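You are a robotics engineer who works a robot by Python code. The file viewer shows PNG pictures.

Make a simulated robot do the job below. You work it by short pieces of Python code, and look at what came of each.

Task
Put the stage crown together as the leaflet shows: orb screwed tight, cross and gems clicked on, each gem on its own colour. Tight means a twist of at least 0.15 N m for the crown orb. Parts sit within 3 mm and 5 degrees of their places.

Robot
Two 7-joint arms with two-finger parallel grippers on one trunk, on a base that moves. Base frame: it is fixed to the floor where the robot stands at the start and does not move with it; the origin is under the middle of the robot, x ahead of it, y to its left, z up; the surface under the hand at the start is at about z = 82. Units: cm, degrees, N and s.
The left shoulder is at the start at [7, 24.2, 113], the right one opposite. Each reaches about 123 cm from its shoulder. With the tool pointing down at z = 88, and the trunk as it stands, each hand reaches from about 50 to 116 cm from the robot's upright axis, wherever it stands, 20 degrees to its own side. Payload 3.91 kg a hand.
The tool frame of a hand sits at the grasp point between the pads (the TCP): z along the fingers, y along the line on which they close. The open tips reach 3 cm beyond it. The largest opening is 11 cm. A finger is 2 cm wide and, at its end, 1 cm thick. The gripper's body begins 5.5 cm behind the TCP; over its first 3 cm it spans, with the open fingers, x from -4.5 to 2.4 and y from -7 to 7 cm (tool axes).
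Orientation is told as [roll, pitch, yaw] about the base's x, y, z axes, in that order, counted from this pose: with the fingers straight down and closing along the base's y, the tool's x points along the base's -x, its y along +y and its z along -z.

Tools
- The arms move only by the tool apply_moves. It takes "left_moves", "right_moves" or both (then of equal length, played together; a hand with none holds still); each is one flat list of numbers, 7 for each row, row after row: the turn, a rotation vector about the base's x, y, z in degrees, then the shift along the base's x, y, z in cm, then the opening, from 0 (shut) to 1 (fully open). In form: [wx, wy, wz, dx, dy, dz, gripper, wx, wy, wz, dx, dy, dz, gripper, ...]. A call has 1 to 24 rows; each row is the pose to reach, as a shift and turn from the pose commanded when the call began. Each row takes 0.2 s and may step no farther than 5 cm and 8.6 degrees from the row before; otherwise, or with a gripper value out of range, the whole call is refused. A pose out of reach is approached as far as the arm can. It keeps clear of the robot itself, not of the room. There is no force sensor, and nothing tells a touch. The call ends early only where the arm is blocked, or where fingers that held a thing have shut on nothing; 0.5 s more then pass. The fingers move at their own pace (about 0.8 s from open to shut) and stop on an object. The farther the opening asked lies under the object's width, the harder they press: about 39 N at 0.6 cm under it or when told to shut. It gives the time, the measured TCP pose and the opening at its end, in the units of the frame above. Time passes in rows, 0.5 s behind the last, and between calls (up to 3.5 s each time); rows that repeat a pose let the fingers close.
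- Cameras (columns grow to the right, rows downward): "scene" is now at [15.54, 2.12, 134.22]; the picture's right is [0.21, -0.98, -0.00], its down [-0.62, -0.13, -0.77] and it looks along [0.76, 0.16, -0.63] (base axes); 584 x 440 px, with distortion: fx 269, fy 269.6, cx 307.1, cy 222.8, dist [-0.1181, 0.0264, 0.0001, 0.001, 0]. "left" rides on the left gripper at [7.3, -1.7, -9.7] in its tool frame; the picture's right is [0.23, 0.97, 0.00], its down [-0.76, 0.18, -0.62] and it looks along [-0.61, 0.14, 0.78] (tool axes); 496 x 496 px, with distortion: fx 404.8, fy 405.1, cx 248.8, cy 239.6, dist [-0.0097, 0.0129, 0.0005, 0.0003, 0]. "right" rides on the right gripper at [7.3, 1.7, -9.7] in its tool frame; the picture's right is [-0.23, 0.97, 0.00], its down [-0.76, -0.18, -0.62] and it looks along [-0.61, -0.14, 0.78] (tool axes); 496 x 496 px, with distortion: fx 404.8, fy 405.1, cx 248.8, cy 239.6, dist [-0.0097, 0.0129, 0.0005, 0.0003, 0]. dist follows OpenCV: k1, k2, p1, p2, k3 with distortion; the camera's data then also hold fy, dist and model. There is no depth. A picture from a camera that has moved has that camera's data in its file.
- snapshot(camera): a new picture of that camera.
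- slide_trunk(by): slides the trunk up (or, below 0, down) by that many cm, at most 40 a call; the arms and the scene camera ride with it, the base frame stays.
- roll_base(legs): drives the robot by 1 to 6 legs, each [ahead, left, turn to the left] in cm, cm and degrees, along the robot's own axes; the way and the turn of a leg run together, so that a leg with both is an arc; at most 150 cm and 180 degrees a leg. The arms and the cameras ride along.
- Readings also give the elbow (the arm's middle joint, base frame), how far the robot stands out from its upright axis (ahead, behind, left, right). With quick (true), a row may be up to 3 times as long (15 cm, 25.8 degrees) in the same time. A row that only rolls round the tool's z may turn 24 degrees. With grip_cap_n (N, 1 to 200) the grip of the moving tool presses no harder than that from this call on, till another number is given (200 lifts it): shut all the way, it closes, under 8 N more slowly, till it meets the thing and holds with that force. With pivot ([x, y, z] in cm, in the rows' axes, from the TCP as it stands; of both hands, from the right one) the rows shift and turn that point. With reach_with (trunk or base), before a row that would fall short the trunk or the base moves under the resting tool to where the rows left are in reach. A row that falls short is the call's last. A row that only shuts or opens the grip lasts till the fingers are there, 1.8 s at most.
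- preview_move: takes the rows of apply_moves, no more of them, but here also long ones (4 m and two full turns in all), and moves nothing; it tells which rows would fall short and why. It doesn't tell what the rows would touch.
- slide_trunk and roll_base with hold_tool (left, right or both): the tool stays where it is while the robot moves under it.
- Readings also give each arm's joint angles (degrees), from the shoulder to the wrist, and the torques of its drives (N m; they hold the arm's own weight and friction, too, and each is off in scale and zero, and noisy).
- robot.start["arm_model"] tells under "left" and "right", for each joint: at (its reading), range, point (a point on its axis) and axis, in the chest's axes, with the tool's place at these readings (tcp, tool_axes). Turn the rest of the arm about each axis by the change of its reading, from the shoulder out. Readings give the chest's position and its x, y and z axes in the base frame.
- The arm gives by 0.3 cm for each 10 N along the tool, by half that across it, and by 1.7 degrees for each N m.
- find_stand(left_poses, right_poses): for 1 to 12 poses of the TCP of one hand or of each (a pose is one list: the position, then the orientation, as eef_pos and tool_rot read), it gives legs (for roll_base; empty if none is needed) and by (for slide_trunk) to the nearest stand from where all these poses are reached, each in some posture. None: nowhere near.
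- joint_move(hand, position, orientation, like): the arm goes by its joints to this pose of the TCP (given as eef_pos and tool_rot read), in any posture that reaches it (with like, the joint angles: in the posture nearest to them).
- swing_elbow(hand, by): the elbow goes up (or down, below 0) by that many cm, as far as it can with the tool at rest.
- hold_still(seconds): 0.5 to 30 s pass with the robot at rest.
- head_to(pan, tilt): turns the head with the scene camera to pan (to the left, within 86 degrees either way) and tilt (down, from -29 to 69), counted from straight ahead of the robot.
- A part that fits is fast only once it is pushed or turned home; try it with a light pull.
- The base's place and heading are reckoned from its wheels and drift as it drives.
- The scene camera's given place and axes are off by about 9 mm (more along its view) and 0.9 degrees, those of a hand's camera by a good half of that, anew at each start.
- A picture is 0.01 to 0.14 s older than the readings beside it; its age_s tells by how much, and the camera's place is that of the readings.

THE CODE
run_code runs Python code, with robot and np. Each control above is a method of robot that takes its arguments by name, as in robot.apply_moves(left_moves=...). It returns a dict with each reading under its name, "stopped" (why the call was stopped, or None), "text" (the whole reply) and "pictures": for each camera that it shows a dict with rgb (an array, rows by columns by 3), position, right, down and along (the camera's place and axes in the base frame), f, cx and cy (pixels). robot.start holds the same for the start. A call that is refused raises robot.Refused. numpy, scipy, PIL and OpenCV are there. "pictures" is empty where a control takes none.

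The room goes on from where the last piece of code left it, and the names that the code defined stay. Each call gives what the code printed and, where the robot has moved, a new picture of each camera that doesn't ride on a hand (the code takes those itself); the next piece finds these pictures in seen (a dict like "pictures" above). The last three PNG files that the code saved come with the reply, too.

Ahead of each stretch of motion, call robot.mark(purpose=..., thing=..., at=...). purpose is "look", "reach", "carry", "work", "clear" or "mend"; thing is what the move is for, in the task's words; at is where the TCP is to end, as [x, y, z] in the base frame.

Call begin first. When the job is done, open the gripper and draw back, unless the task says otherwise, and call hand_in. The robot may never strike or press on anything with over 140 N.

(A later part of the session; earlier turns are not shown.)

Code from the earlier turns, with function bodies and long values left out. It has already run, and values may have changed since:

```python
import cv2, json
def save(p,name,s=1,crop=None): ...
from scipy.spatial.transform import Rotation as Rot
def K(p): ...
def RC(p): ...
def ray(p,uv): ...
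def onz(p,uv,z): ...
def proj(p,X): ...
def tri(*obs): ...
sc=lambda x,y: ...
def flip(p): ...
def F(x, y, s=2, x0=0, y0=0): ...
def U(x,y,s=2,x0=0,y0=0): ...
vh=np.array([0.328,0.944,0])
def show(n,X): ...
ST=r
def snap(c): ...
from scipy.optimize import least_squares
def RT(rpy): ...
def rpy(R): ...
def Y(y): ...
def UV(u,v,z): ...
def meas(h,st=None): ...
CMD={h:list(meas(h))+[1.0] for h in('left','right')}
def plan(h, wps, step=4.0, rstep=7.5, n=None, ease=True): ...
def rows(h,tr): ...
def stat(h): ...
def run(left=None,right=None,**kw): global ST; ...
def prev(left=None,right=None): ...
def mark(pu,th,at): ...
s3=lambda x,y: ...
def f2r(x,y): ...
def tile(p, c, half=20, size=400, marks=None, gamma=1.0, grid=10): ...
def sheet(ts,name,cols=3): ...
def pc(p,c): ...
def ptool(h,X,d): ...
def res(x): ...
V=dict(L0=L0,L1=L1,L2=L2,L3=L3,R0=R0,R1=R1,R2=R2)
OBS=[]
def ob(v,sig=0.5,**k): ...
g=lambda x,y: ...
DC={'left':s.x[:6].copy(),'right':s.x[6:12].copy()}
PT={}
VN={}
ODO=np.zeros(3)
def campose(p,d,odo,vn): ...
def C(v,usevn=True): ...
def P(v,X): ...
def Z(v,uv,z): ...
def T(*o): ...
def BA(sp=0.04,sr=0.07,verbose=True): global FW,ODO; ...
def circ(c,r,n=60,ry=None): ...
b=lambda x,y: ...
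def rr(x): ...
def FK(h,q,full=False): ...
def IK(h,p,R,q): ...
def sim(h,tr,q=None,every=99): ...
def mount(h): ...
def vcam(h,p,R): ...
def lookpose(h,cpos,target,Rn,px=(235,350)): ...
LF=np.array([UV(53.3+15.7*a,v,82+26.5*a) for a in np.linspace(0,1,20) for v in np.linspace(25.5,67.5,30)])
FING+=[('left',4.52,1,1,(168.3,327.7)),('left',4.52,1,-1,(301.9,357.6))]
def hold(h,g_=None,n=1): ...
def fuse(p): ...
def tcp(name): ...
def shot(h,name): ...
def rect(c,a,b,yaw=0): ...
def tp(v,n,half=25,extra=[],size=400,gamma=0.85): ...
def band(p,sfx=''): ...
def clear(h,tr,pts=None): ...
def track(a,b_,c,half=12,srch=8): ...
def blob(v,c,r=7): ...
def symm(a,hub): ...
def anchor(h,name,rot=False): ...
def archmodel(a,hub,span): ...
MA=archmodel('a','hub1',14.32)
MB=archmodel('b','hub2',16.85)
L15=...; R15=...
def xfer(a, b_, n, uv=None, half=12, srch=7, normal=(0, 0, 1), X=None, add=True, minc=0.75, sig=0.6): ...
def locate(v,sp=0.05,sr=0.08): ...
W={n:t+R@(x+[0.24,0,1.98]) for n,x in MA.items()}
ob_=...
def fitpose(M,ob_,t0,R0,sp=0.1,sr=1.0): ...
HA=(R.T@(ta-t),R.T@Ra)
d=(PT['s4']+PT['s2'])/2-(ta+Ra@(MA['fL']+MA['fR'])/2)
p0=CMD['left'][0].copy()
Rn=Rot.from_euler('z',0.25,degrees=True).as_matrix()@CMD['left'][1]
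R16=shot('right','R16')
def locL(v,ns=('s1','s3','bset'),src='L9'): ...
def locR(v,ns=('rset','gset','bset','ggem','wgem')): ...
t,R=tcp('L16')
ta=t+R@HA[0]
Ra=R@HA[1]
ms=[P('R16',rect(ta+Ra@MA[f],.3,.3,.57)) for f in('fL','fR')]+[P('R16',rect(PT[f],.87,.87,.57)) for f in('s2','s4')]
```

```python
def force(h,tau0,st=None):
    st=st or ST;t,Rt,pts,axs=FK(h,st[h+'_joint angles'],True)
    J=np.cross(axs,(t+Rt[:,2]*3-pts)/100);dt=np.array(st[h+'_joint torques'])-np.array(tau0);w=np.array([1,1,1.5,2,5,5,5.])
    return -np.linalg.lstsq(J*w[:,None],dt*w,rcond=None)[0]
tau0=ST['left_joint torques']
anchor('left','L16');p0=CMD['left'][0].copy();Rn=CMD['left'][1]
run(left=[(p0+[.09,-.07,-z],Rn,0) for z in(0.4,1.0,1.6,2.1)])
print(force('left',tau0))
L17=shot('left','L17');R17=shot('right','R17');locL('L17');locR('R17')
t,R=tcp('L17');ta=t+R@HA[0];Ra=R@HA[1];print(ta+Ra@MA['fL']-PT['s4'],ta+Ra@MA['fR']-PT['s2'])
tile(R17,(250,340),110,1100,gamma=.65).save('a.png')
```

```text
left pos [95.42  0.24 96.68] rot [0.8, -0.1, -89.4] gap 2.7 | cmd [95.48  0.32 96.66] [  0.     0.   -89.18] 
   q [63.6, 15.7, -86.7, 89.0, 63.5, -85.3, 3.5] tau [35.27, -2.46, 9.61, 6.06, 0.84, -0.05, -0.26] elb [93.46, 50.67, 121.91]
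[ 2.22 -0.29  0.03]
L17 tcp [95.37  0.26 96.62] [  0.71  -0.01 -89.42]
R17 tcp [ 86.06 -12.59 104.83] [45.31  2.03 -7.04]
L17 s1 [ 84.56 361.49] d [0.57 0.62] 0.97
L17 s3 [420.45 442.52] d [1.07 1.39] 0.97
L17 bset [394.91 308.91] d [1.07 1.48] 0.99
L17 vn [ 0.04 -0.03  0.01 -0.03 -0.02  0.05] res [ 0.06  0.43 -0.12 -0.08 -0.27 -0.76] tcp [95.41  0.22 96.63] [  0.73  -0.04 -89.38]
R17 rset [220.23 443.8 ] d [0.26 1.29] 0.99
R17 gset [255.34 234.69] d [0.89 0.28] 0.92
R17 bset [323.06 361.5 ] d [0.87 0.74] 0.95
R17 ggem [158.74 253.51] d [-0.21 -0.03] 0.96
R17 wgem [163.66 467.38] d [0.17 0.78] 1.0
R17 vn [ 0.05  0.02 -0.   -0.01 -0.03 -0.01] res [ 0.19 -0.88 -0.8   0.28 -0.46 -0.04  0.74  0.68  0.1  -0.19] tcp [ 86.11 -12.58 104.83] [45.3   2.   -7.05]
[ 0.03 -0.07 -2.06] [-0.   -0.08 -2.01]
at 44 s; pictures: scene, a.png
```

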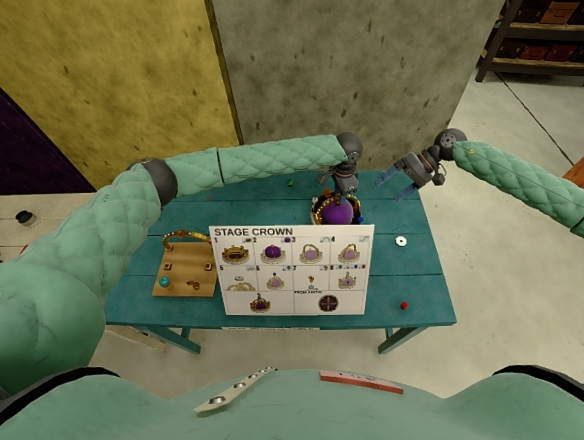

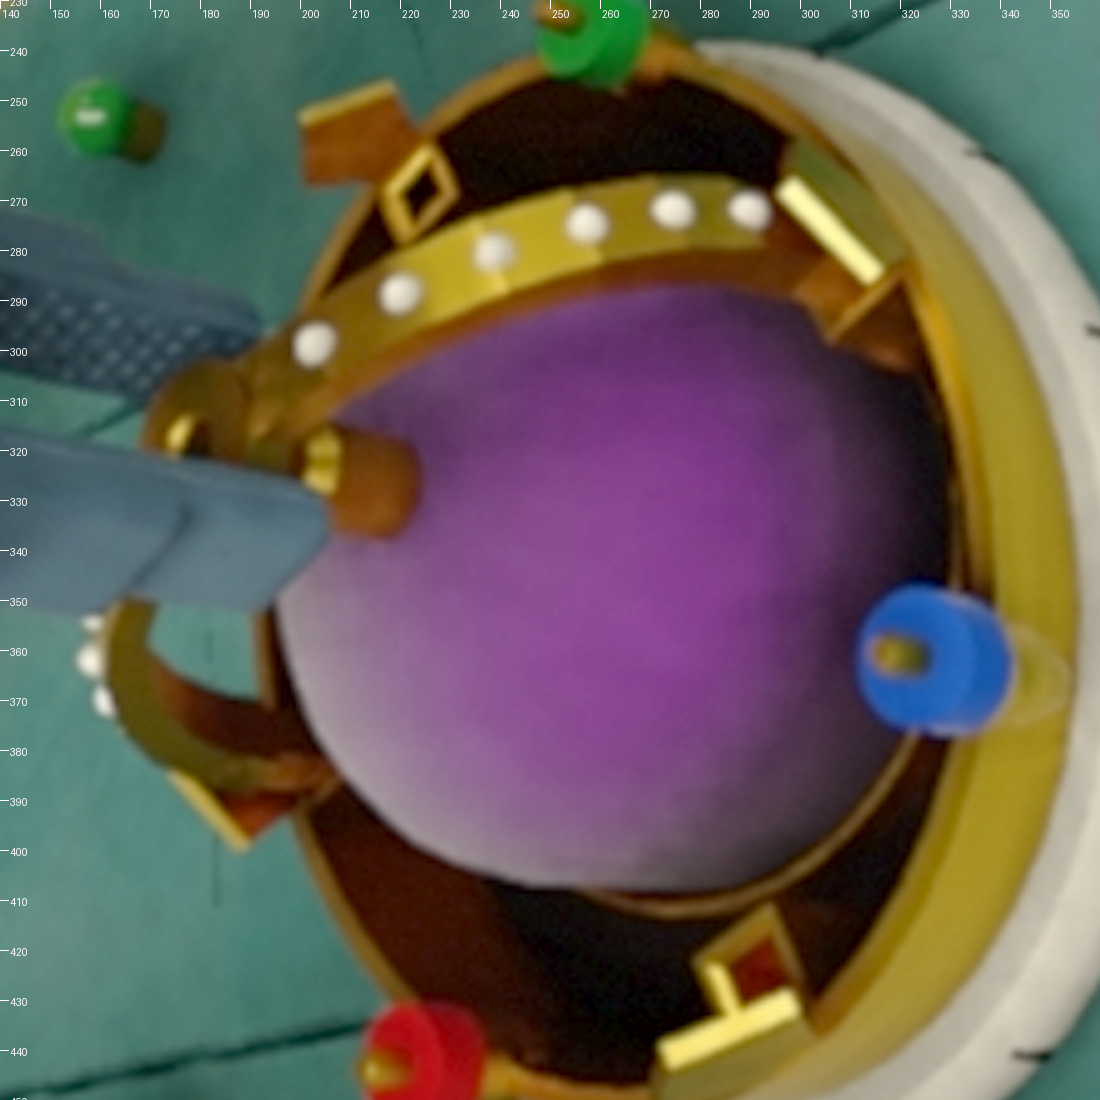

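```python
p=CMD['left'][0]+[0,-0.03,-0.55];mark('work','low arch',p)
run(left=[(p+[0,0,.25],Rn,0),(p,Rn,0)])
print(force('left',tau0))
L18=shot('left','L18');R18=shot('right','R18');locL('L18');locR('R18')
print([track('L17','L18',c,14) for c in[(216.7,389),(204.7,442),(256.7,254.7)]])
t,R=tcp('L18');ta=t+R@HA[0];Ra=R@HA[1];print(ta,ta+Ra@MA['fL']-PT['s4'],ta+Ra@MA['fR']-PT['s2'])
tile(R18,(250,340),110,1100,gamma=.65).save('a.png')
```

```text
left pos [95.37  0.22 96.53] rot [0.8, 0.0, -89.4] gap 2.7 | cmd [95.48  0.29 96.11] [  0.     0.   -89.18] 
   q [63.5, 15.6, -86.8, 88.7, 63.3, -85.2, 3.5] tau [30.8, -3.54, 6.68, 4.77, 0.83, 0.33, -0.29] elb [93.13, 50.85, 121.82]
[2.31 1.81 7.2 ]
L18 tcp [95.42  0.29 96.5 ] [  0.75   0.05 -89.43]
R18 tcp [ 86.03 -12.54 104.87] [45.3   2.02 -7.04]
L18 s1 [ 83.08 359.93] d [-1.71  0.53] 0.96
L18 s3 [421.75 441.39] d [0.09 1.73] 0.98
L18 bset [395.79 306.7 ] d [0.04 1.08] 0.99
L18 vn [-0.01 -0.06 -0.04 -0.04  0.03  0.02] res [ 0.96  0.53 -0.34 -0.42 -0.29 -0.31] tcp [95.41  0.23 96.47] [  0.72   0.01 -89.41]
R18 rset [220.76 443.26] d [0.2  1.35] 0.98
R18 gset [255.94 234.42] d [0.94 0.4 ] 0.91
R18 bset [323.62 361.09] d [0.81 0.94] 0.95
R18 ggem [159.07 253.31] d [-0.3   0.04] 0.95
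R18 wgem [164.15 467.13] d [0.19 1.  ] 0.99
R18 vn [ 0.05  0.02 -0.   -0.01 -0.04 -0.02] res [ 0.24 -0.76 -0.92  0.27 -0.4  -0.15  0.85  0.72  0.01 -0.35] tcp [ 86.09 -12.53 104.87] [45.29  1.98 -7.06]
[(array([-0.01,  0.03]), np.float32(0.99910533)), (array([-0.14, -0.05]), np.float32(0.9985773)), (array([ 0.01, -0.07]), np.float32(0.9965223))]
[95.42  0.5  94.54] [ 0.03 -0.06 -2.21] [-0.01 -0.07 -2.18]
at 45 s; pictures: scene, a.png
```

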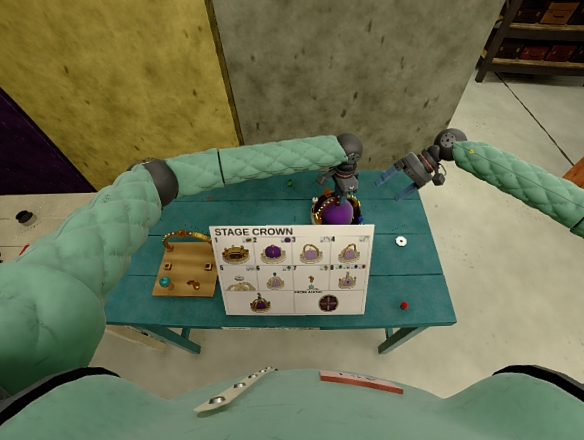

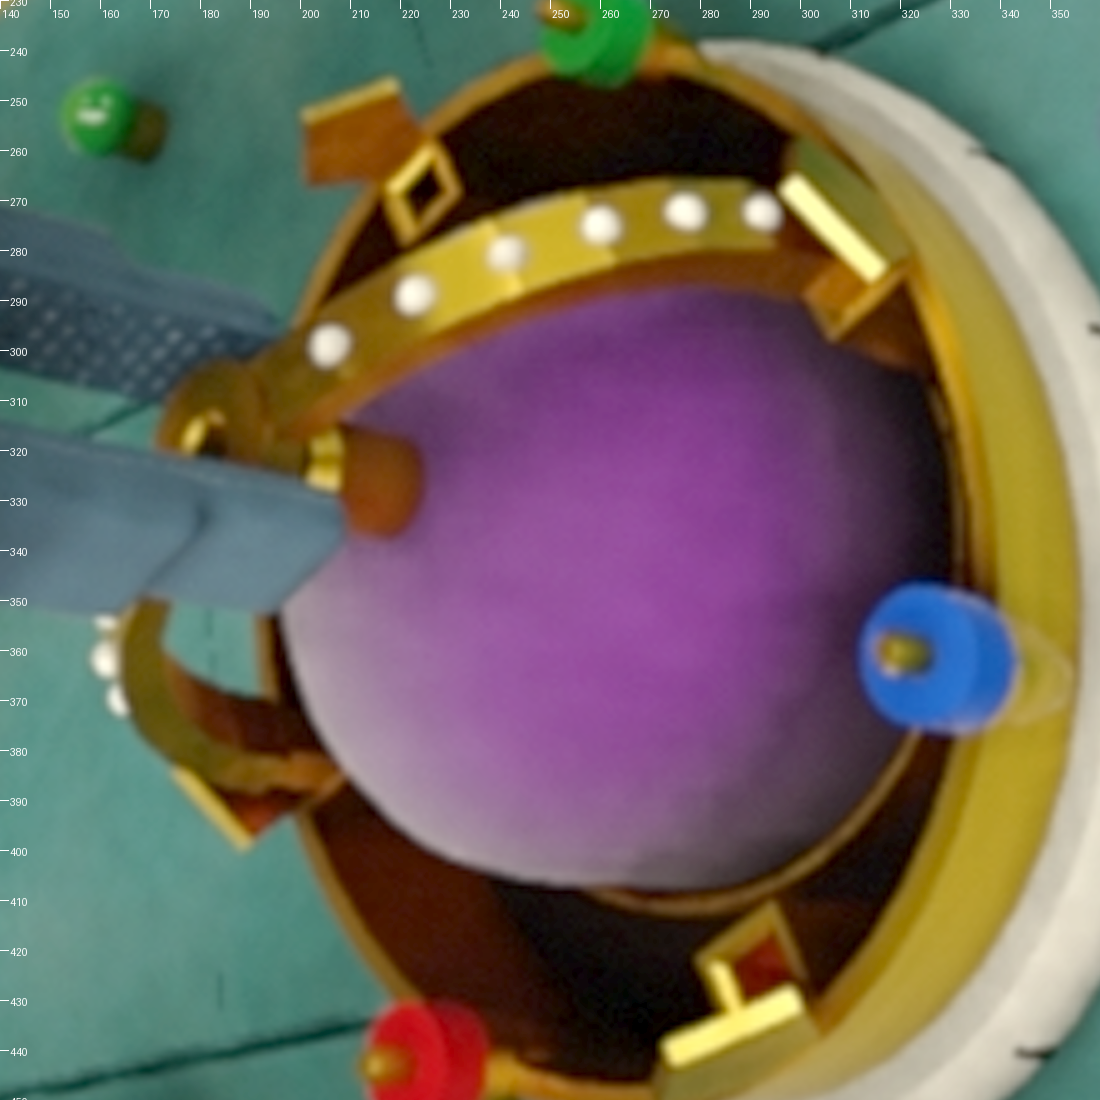

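```python
p=CMD['left'][0]+[0,0,-0.65]
run(left=[(p,Rn,0)])
print(force('left',tau0))
L19=shot('left','L19');R19=shot('right','R19');locL('L19')
print([track('L17','L19',c,14) for c in[(216.7,389),(204.7,442),(256.7,254.7)]])
print([track('R18','R19',c,9) for c in[(223,289),(260,275),(324,361),(221,443),(164,467)]])
p=p.copy();p[2]=96.5+0.3;mark('work','low arch',p)
run(left=[(p-[0,0,.5],Rn,0),(p,Rn,0)])
print(force('left',tau0))
L20=shot('left','L20');R20=shot('right','R20');locL('L20')
print([track('R18','R20',c,9) for c in[(223,289),(260,275),(324,361),(221,443),(164,467)]])
```

```text
left pos [95.36  0.21 96.52] rot [0.7, 0.0, -89.4] gap 2.7 | cmd [95.48  0.29 95.46] [  0.     0.   -89.18] 
   q [63.4, 15.5, -86.7, 88.4, 63.5, -85.2, 3.1] tau [24.89, -1.21, 1.98, 2.01, 0.67, 0.68, -0.29] elb [93.44, 50.64, 121.81]
[ 0.99  3.06 18.03]
L19 tcp [95.33  0.25 96.4 ] [  0.65   0.04 -89.4 ]
R19 tcp [ 86.03 -12.44 104.87] [45.22  1.98 -7.  ]
L19 s1 [ 82.15 359.67] d [0.36 0.88] 0.97
L19 s3 [420.67 441.17] d [0.91 1.44] 0.97
L19 bset [394.98 306.63] d [0.88 1.46] 0.99
L19 vn [ 0.03 -0.03  0.01 -0.03 -0.02  0.03] res [ 0.1   0.21 -0.11 -0.04 -0.23 -0.62] tcp [95.37  0.21 96.42] [  0.66   0.   -89.37]
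[(array([0.04, 0.03]), np.float32(0.99878585)), (array([-0.08, -0.05]), np.float32(0.99942815)), (array([ 0.03, -0.11]), np.float32(0.9943919))]
[(array([ 0.1 , -0.22]), np.float32(0.9946657)), (array([ 0.04, -0.29]), np.float32(0.9916822)), (array([-0.05, -0.52]), np.float32(0.9813762)), (array([ 0.07, -0.14]), np.float32(0.97923476)), (array([ 0.17, -0.27]), np.float32(0.9909335))]
left pos [95.43  0.01 96.65] rot [0.3, 0.2, -89.6] gap 2.7 | cmd [95.48  0.29 96.8 ] [  0.     0.   -89.18] 
   q [63.5, 15.5, -86.4, 88.8, 63.7, -85.6, 3.3] tau [35.91, -2.15, 10.3, 5.88, 0.56, -0.03, -0.21] elb [93.28, 50.6, 121.63]
[ 1.23 -0.08 -0.65]
L20 tcp [95.38  0.09 96.7 ] [  0.29   0.13 -89.53]
R20 tcp [ 86.15 -12.62 104.9 ] [45.3   1.98 -7.01]
L20 s1 [ 81.86 364.49] d [0.33 0.89] 0.97
L20 s3 [418.2  446.01] d [1.17 1.4 ] 0.98
L20 bset [393.03 312.  ] d [1.04 1.4 ] 0.99
L20 vn [ 0.03 -0.03  0.   -0.03 -0.02  0.03] res [ 0.21  0.18 -0.24  0.01 -0.25 -0.61] tcp [95.42  0.05 96.71] [  0.31   0.09 -89.5 ]
[(array([-1.95, -1.14]), np.float32(0.9878405)), (array([-1.75, -0.62]), np.float32(0.9854898)), (array([-1.13,  0.73]), np.float32(0.98142135)), (array([-1.08,  1.03]), np.float32(0.98511153)), (array([-0.61,  0.41]), np.float32(0.97223544))]
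at 46 s; pictures: scene
```

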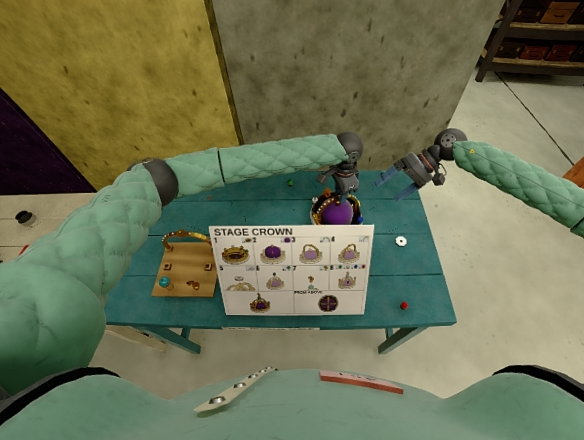

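```python
p=CMD['left'][0].copy();p[2]=96.2;p[1]+=0.08;mark('work','low arch',p)
run(left=[(p,Rn,0)])
mark('clear','low arch',p+[0,0,5])
run(left=hold('left',0.42))
L21=shot('left','L21');R21=shot('right','R21');locL('L21');save(flip(L21),'l.png',2)
# rectify leaflet
o=PT['lfc'];ex=-vh/np.linalg.norm(vh);up=np.array([86.9,41.2,108.5])-o;up-=ex*(up@ex);up/=np.linalg.norm(up)
def rectify(v,x0,x1,y0,y1,s):
    xs,ys=np.meshgrid(np.arange(x0,x1,1/s),np.arange(y1,y0,-1/s));X=o+xs[...,None]*ex+ys[...,None]*up
    uv=P(v,X.reshape(-1,3)).reshape(*xs.shape,2).astype(np.float32);return cv2.remap(flip(V[v]),uv[...,0],uv[...,1],cv2.INTER_CUBIC)
save(np.hstack([rectify('L0',1,11,8.5,18.5,60),rectify('L0',26.5,36.5,0,10,60)]),'a.png')
save(np.vstack([np.hstack([rectify('L0',6,16,0,10,60),rectify('L0',11.5,21.5,9,19,60)]),rectify('L1',21.5,41.5,9,19,60)]),'b.png')
```

```text
left pos [95.55  0.17 96.43] rot [0.1, 0.0, -89.5] gap 2.7 | cmd [95.48  0.37 96.2 ] [  0.     0.   -89.18] 
   q [63.2, 15.6, -86.4, 88.5, 63.7, -85.3, 3.0] tau [33.62, -3.4, 8.2, 4.47, 0.14, 0.42, -0.18] elb [93.12, 50.75, 121.35]
left pos [95.48  0.11 96.06] rot [0.3, 0.0, -89.0] gap 4.62 | cmd [95.48  0.37 96.2 ] [  0.     0.   -89.18] 
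   q [63.1, 15.5, -86.4, 88.4, 63.5, -85.2, 3.4] tau [36.29, -0.88, 10.02, 5.55, 0.16, -0.25, -0.21] elb [93.14, 50.74, 121.51]
L21 tcp [95.45  0.23 96.08] [  0.19   0.01 -88.99]
R21 tcp [ 86.13 -12.56 104.84] [45.33  2.03 -7.03]
L21 s1 [ 80.72 356.11] d [0.34 1.19] 0.98
L21 s3 [422.58 441.95] d [0.08 1.68] 0.98
L21 bset [397.44 305.76] d [0.05 1.86] 0.99
L21 vn [ 0.01 -0.03  0.04 -0.05 -0.    0.03] res [-0.27  0.15  0.06 -0.1   0.13 -0.7 ] tcp [95.47  0.19 96.13] [  0.19  -0.03 -88.96]
at 48 s; pictures: scene, l.png, a.png, b.png
```

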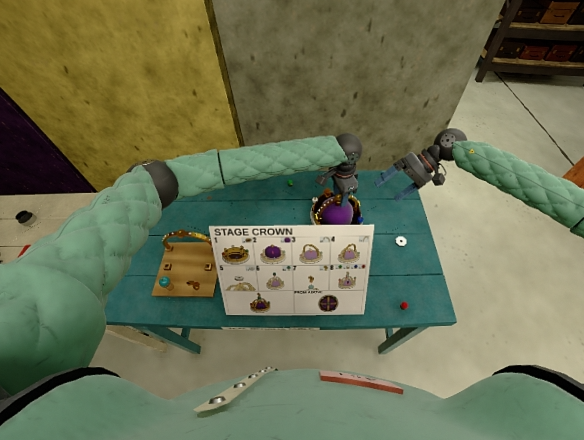

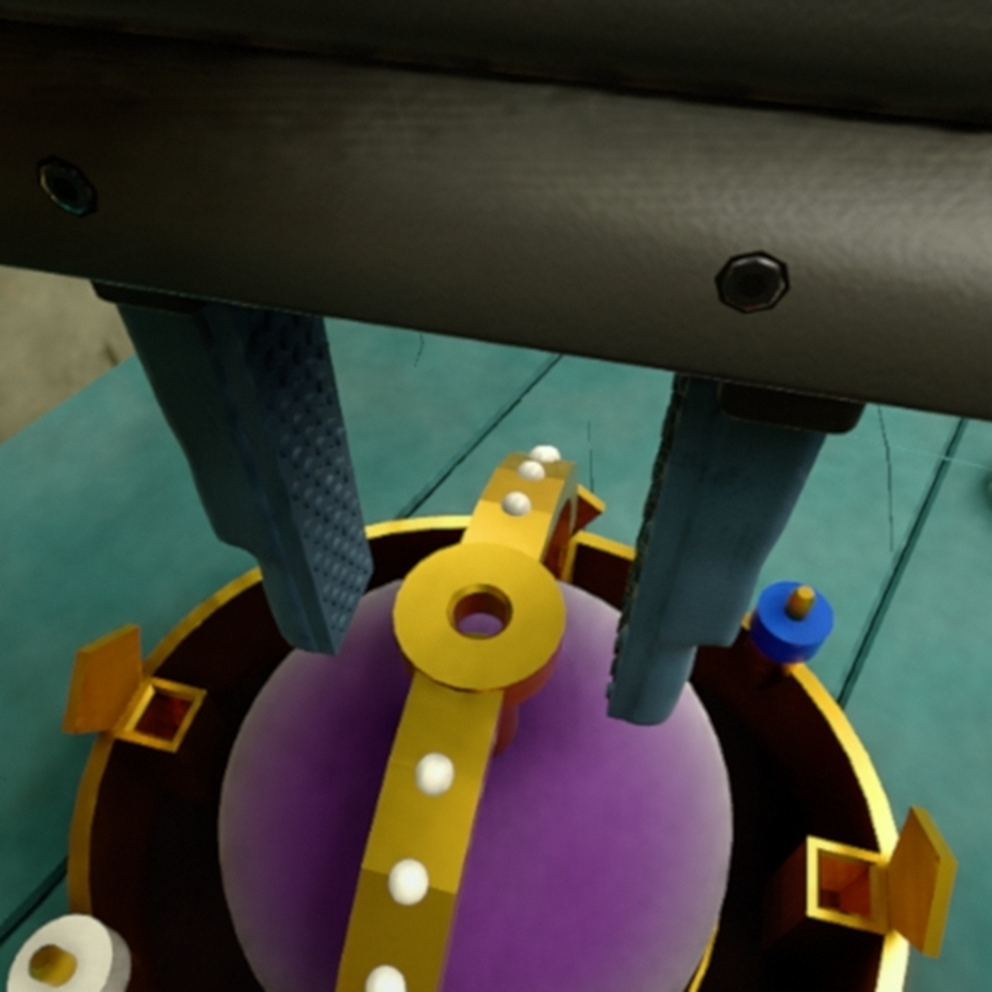

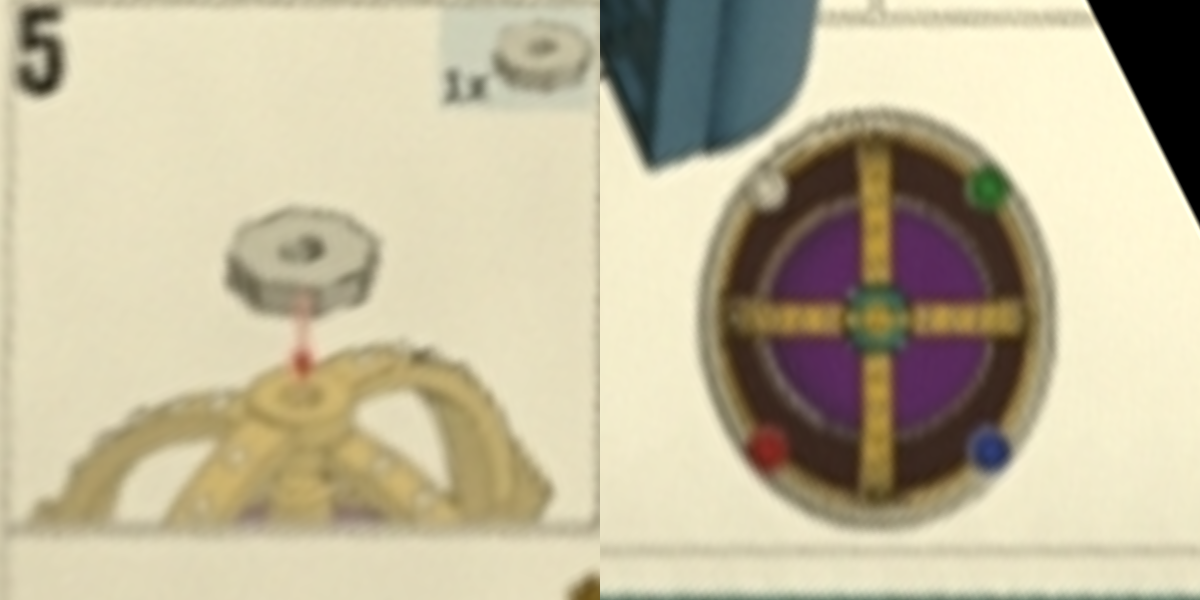

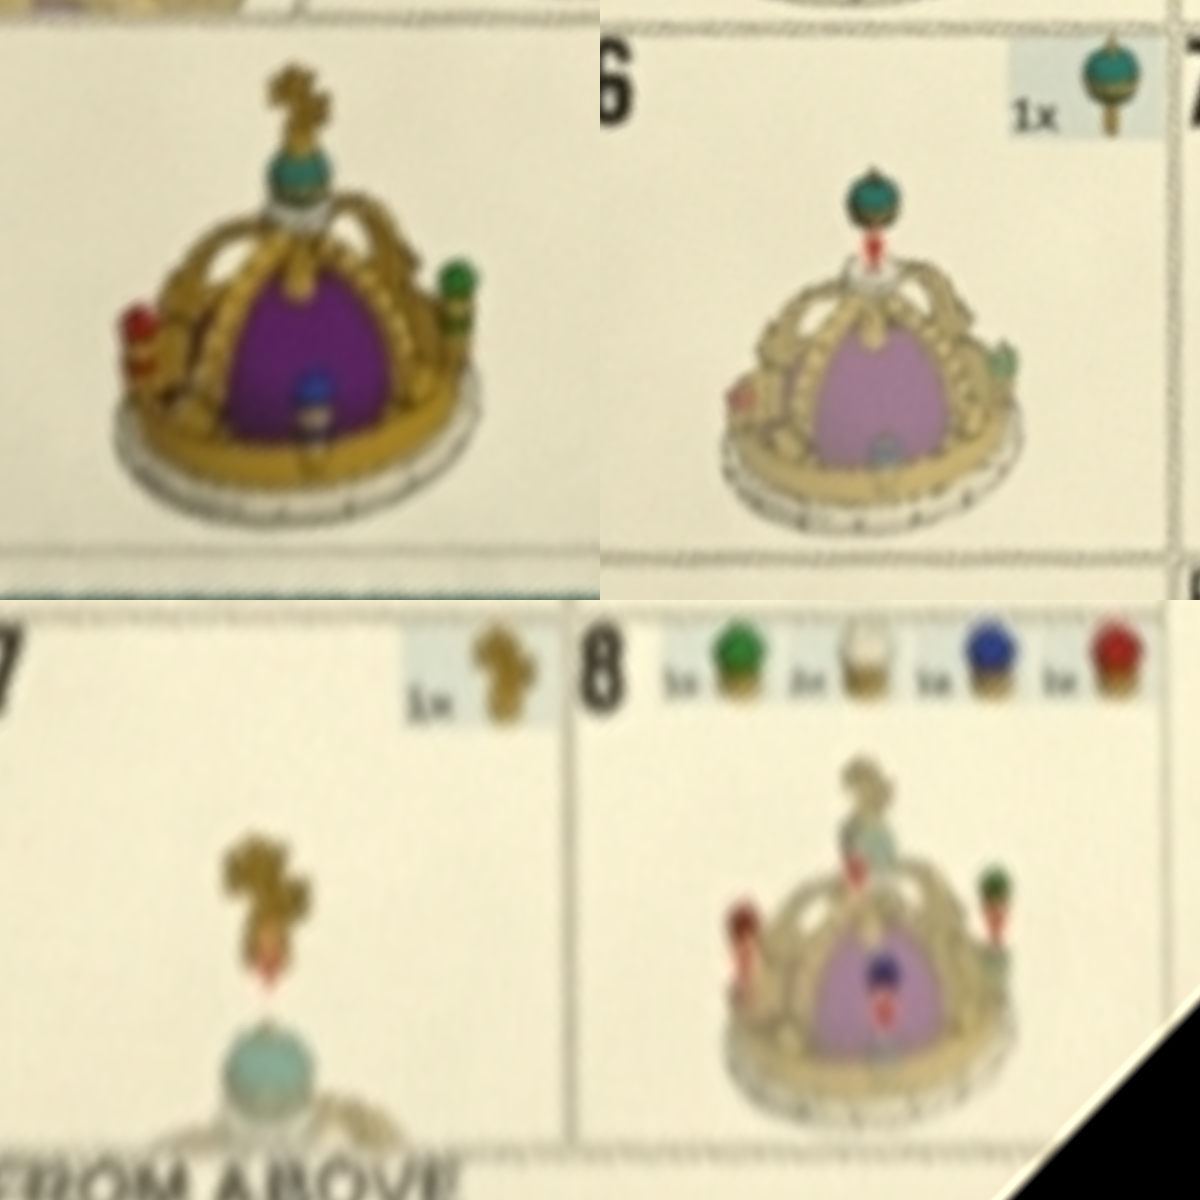

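```python
vs=np.array([onz(C('R0'),U(*q),83.15) for q in[(612,176),(646,183),(659,215),(648,243),(619,259),(587,250),(575,225),(583,193)]]);c=vs.mean(0);z=(vs-c)[:,0]+1j*(vs-c)[:,1]
print(c,abs(z),np.degrees(np.angle(z))%45,PT['ros'])
va=np.degrees(np.angle((z**8).mean()))/8;print(va)
ros=c
print('low hub',Z('L21',(239.4,305.0),94.52))
anchor('left','L21');anchor('right','R21')
p0=CMD['left'][0].copy();Q=Y(-109.34)
pgB=PT['hub2']-Q[:,0]*2.7+[0,0,1.55]
trL=plan('left',[(p0+[0,0,4.5],None,None),(UV(88,50,105),Y(-97),None),(UV(82,74,105),Y(-107),None),(pgB+[0,0,5],Q,0.36)]);m=clear('left',trL)
yr=va+22.5
while yr>-10:yr-=45
print(yr)
trR=plan('right',[(ros+[0,0,10],Y(yr),0.62)],n=len(trL));m2=clear('right',trR)
mark('reach','high arch',pgB)
if min(m.min(),m2.min())>2:
    run(left=trL,right=trR)
    L22=shot('left','L22');R22=shot('right','R22');save(flip(L22),'l.png',2);save(flip(R22),'r.png',2)
```

```text
[ 78.22 -17.25  83.15] [2.06 2.11 2.05 2.07 2.06 2.03 1.98 2.08] [42.34 40.55 36.82 40.93 41.05 37.38 40.81 40.47] [ 77.94 -17.25  83.7 ]
-4.901248862554528
low hub [95.41  0.52 94.52]
left clear fingers/body/cam/wrist/fore/upper [10.45  6.4  12.8  12.53  6.23  8.67] q [ 60.  68. -86. 118.  69. -74. -38.]
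-27.401248862554528
right clear fingers/body/cam/wrist/fore/upper [14.03 12.61 11.03 13.6  13.6  41.73] q [  50.   60.  -78.  111. -117.   76. -120.]
left pos [ 99.25  50.76 100.13] rot [-0.2, -0.4, -109.2] gap 4.0 | cmd [ 99.03  50.73 100.26] [   0.      0.   -109.34] 
   q [60.4, 68.5, -85.8, 118.7, 68.8, -74.4, -37.3] tau [21.92, 20.13, 9.19, 3.61, 0.19, -0.2, -0.19] elb [80.26, 95.23, 133.87]
right pos [ 78.25 -17.37  93.4 ] rot [0.0, 0.0, -27.2] gap 6.99 | cmd [ 78.22 -17.25  93.15] [  0.    0.  -27.4] 
   q [48.9, 60.9, -76.6, 111.8, -117.3, 75.9, -120.1] tau [29.48, 23.85, 13.58, 2.47, -0.54, -0.23, -0.26] elb [34.79, -40.4, 126.58]
L22 tcp [ 99.19  50.78 100.2 ] [  -0.18   -0.41 -109.19]
R22 tcp [ 78.25 -17.38  93.49] [  0.04   0.08 -27.4 ]
at 52 s; pictures: scene, l.png, r.png
```

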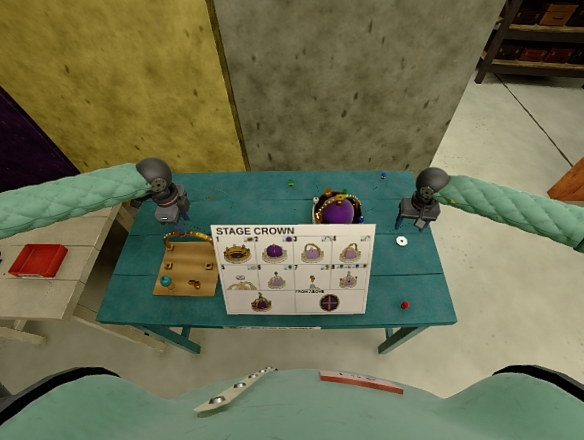

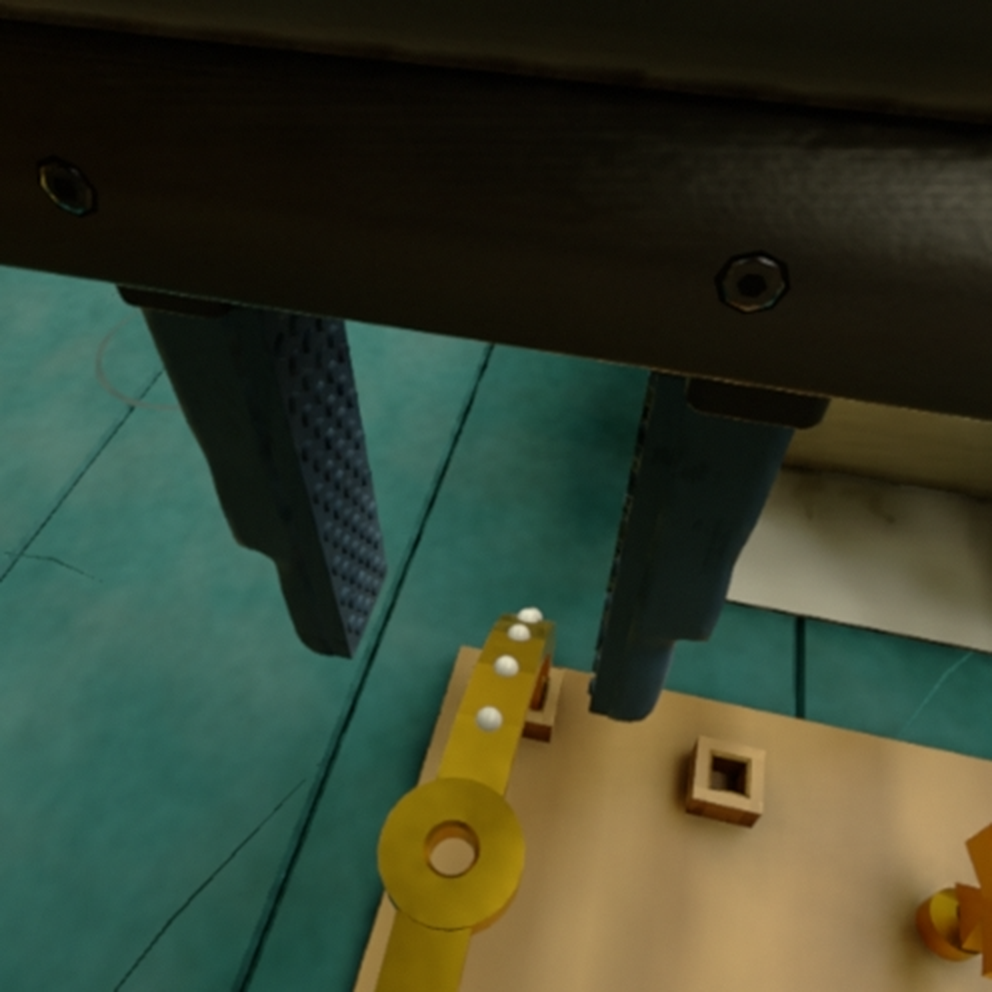

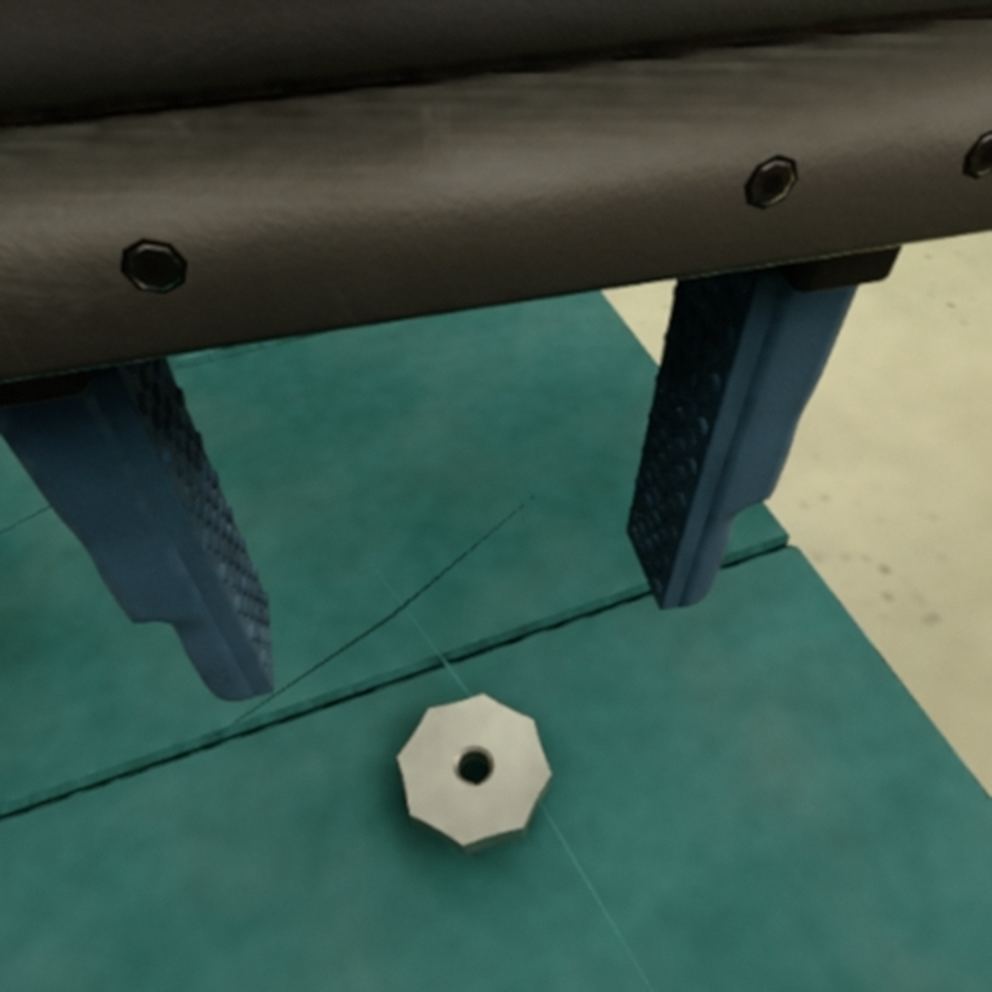

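```python
sheet([tile(R22,(237,386),50,600,gamma=.8),tp('L22','hub2',50,size=600),tile(L15,(480,270),30,600,gamma=.8),tile(R22,(235,325),110,600,gamma=.7,grid=20)],'a.png',2)
for n in('bR1','bR2','bR3'):print(n,P('L22',PT[n]),blob('L22',P('L22',PT[n])[0],9))
sheet([tile(R22,(133,342),15,400,gamma=.7),tile(R22,(333,300),15,400,gamma=.7),tile(R22,(315,265),15,400,gamma=.7)],'b.png')
```

```text
L22 hub2 [227.28 424.24]
bR1 [[245.44 358.79]] [244.27 358.55]
bR2 [[254.24 332.11]] [252.82 332.38]
bR3 [[260.41 315.81]] [260.98 312.06]
at 52 s; pictures: a.png, b.png
```

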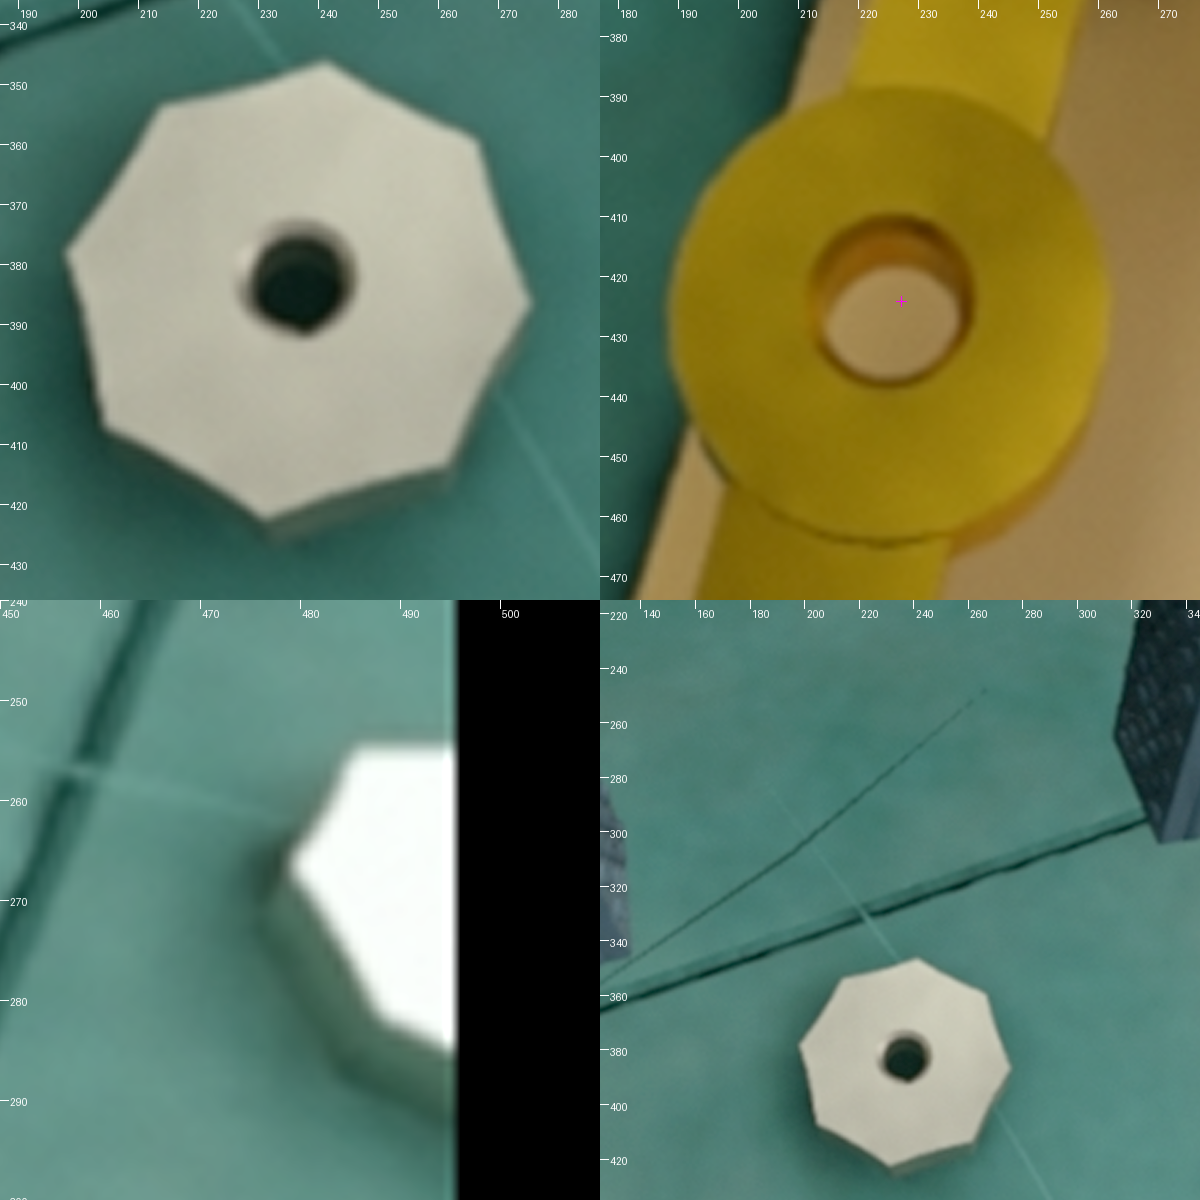

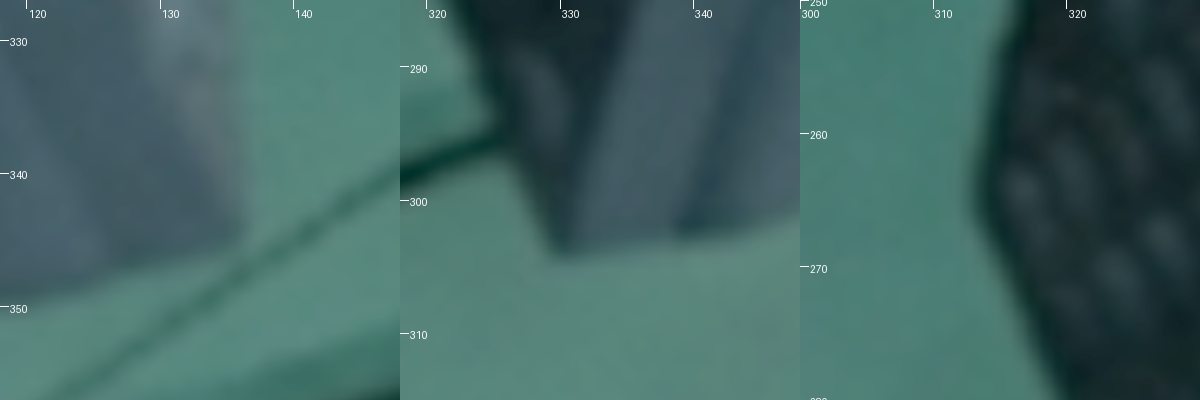

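```python
rv=[(241.3,346.0),(266.5,359.3),(275.8,386.3),(261.8,413.2),(231.3,422.4),(204.3,407.0),(197.7,378.0),(213.7,353.4)]
ob('R22',ros=(236.7,382.3),**{'rv%d'%i:q for i,q in enumerate(rv)})
pr=P('L15',[Z('R22',q,83.15) for q in rv])
for q in[(485.4,254.5),(479.1,266.3),(488.2,282.0)]:
    i=np.linalg.norm(pr-q,axis=1).argmin();print(i,pr[i]-q);ob('L15',0.7,**{'rv%d'%i:q})
ob('L22',0.6,hub2=(225.4,424.0),bR1=(244.3,358.6),bR2=(252.8,332.4))
FING+=[('right',6.99,1,1,(136.6,345.8)),('right',6.99,1,-1,(329.8,304.7)),('right',6.99,-1,-1,(313.0,265.2))]
BA(0.05,0.08,verbose=['ros','hub2','bR1','bR2','s1','s3','rv5','rv6','rv7','rv0'])
vs=np.array([Z('R22',q,PT['ros'][2]) for q in rv]);c=vs.mean(0);z=(vs-c)[:,0]+1j*(vs-c)[:,1];va=np.degrees(np.angle((z**8).mean()))/8;print(c,abs(z),va)
print('ros bottom',T(('L15',(484,288)),('R22',(206,410))))
MB=archmodel('b','hub2',16.85)
pgB=PT['hub2']-Q[:,0]*2.7+[0,0,1.55]
anchor('left','L22');
Rn=Rot.from_euler('xy',[.1,.2],degrees=True).as_matrix()@Q
run(left=plan('left',[(pgB+[0,0,2],Rn,None),(pgB,None,None)],step=2))
L23=shot('left','L23');save(flip(L23),'l.png',2)
for n,r_ in(('bR1',13),('bR2',10)):ob('L23',0.7,**{n:blob('L23',P('L23',PT[n])[0],r_)})
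locate('L23');t,R=tcp('L23');print(R.T@(PT['hub2']-t),Rot.from_matrix(R.T@Q).as_rotvec(degrees=True))
```

```text
0 [ 3.89 -0.79]
7 [ 4.03 -1.39]
6 [ 4.08 -1.88]
s1 [103.91   0.63  86.4 ] +- [0.03 0.03 0.05]
s3 [87.04  0.47 86.41] +- [0.03 0.03 0.05]
ros [ 78.   -17.2   83.24] +- [0.13 0.08 0.36]
hub2 [99.93 53.26 93.67] +- [0.03 0.04 0.07]
bR1 [98.96 50.48 93.31] +- [0.04 0.05 0.09]
bR2 [98.4  48.91 92.7 ] +- [0.04 0.06 0.09]
rv0 [ 79.56 -18.81  82.8 ] +- [0.05 0.07 0.11]
rv6 [ 79.66 -15.89  82.77] +- [0.05 0.06 0.1 ]
rv7 [ 80.21 -17.38  82.78] +- [0.05 0.06 0.1 ]
DC [-0.27 -0.02  0.17 -0.75  0.23 -0.54 -0.63 -0.25 -0.58  0.23  0.24  0.4 ] 
sd [0.02 0.02 0.05 0.07 0.07 0.06 0.03 0.02 0.05 0.07 0.08 0.07] [0.96 0.06] [0.44 0.36 0.11] chi2 119.82536220893492 dof 310
  big left 2 [0.1  1.17]
  big R1 s3 [0.15 1.97]
[ 78.02 -17.2   83.24] [2.01 1.99 2.01 2.   2.   2.01 2.01 2.01] -2.0307408282149786
ros bottom (array([ 78.97, -15.88,  81.23]), array([0.6, 0.6]))
left pos [98.81 50.68 95.56] rot [-0.2, -0.4, -109.2] gap 4.0 | cmd [99.04 50.71 95.22] [  -0.22    0.03 -109.34] 
   q [58.6, 66.9, -88.5, 116.1, 66.0, -70.8, -36.8] tau [21.2, 22.04, 8.64, 4.29, 0.13, -0.13, -0.22] elb [80.45, 94.44, 132.37]
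L23 tcp [98.79 50.74 95.48] [  -0.18   -0.36 -109.18]
L23 vn [ 0.01  0.01  0.   -0.   -0.   -0.  ] res [-0.62  0.61  0.6  -0.62] tcp [98.8  50.75 95.48] [  -0.17   -0.36 -109.18]
[2.76 0.25 1.79] [-0.17  0.36  0.16]
at 53 s; pictures: scene, l.png
```

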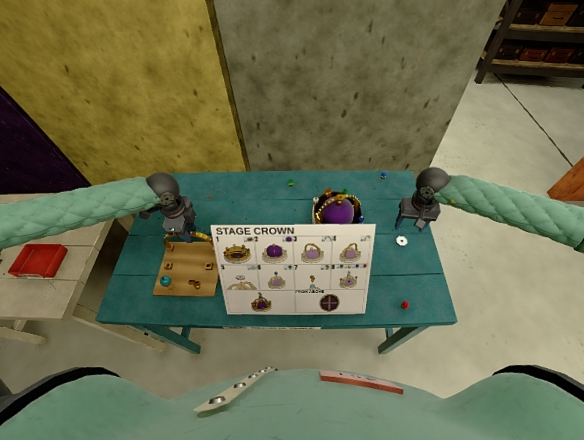

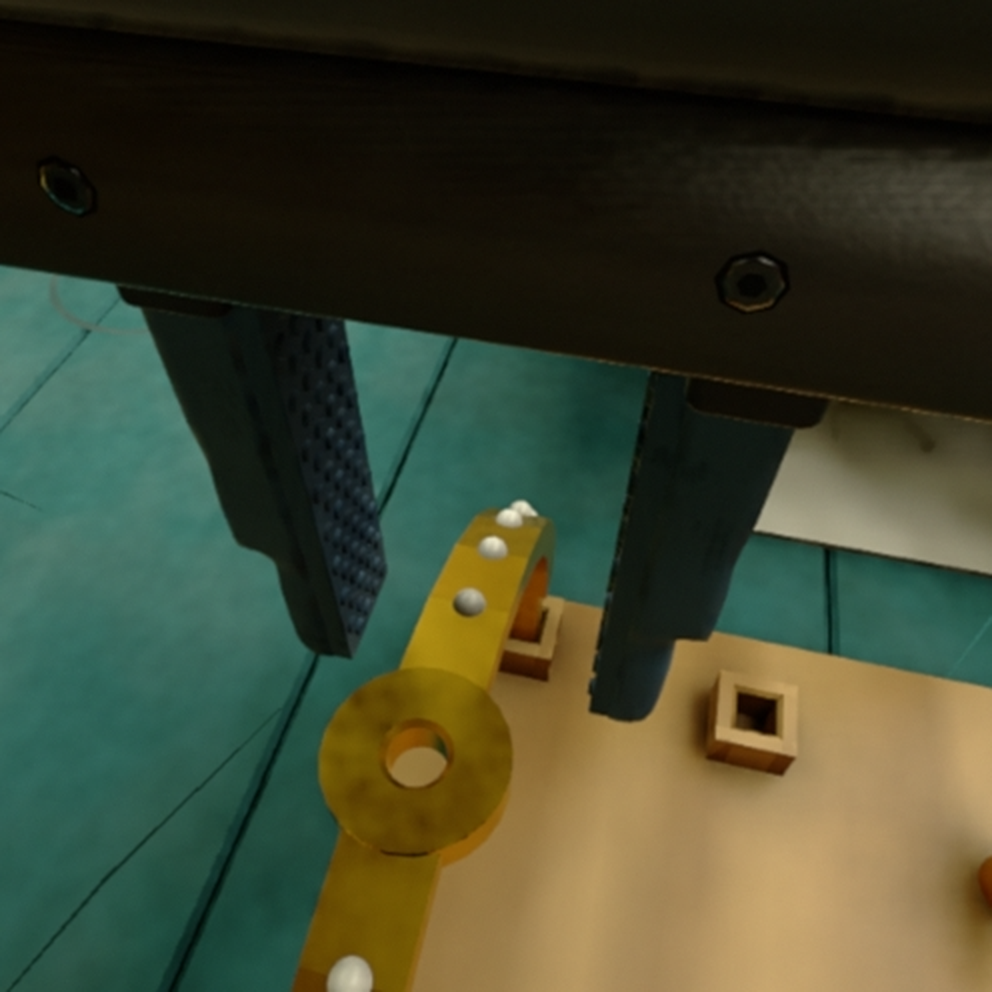

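```python
anchor('left','L23');p=CMD['left'][0]+R[:,1]*0.22+[0,0,-0.22];Rn=CMD['left'][1]
run(left=[(p,Rn,0.36),(p,Rn,0)])
L24=shot('left','L24')
if 0.8<ST['left_finger_gap']<1.7:
    p0=CMD['left'][0].copy();CC=(PT['s1']+PT['s3'])/2*[1,1,0];QB=Y(-179.45)
    pe=CC-QB[:,0]*2.76+[-0.1,0,86.42+12.65+1.2]
    tr=plan('left',[(p0+[0,0,2.5],None,None)],step=1.5)
    sv=list(CMD['left']);CMD['left']=list(tr[-1])
    tr+=plan('left',[(p0+[1,-.4,7],None,None),(UV(84,76,107.5),Y(-122),None),(UV(90,56,109),Y(-160),None),(pe+[0.2,3,7.5],QB,None),(pe+[0,0,3.5],None,None),(pe,None,None)],step=3.8)
    CMD['left']=sv
    m=clear('left',tr);mark('carry','high arch',pe-[0,0,3.4])
    print(min(np.linalg.norm(LF-(p+R@(x+[2.76,0,1.6])),axis=1).min() for p,R,g_ in tr for x in MB.values()))
    if m.min()>2:
        run(left=tr)
        L25=shot('left','L25');save(flip(L25),'l.png',2);save(flip(L24),'l0.png',2)
```

```text
left pos [98.92 50.73 95.21] rot [-0.2, -0.4, -109.2] gap 1.35 | cmd [99.01 50.67 95.26] [  -0.22    0.03 -109.34] 
   q [58.5, 66.8, -88.5, 115.8, 66.0, -70.7, -36.9] tau [21.09, 22.25, 8.39, 4.69, 0.21, -0.09, -0.2] elb [80.86, 94.62, 132.25]
L24 tcp [98.93 50.74 95.15] [  -0.19   -0.39 -109.2 ]
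left clear fingers/body/cam/wrist/fore/upper [13.75  8.36 19.   10.37  9.88 12.67] q [ 69.  16. -92.  92.  70. -83. -82.]
13.86010366824042
left pos [ 92.72   0.65 100.33] rot [0.3, -0.3, -179.5] gap 1.35 | cmd [ 92.62   0.52 100.27] [   0.      0.   -179.45] 
   q [69.7, 16.7, -92.1, 94.2, 69.6, -83.1, -81.0] tau [36.58, -1.11, 10.7, 4.18, 0.28, -0.17, -0.28] elb [95.36, 51.13, 126.85]
L25 tcp [ 92.67   0.7  100.25] [   0.25   -0.21 -179.39]
at 59 s; pictures: scene, l.png, l0.png
```

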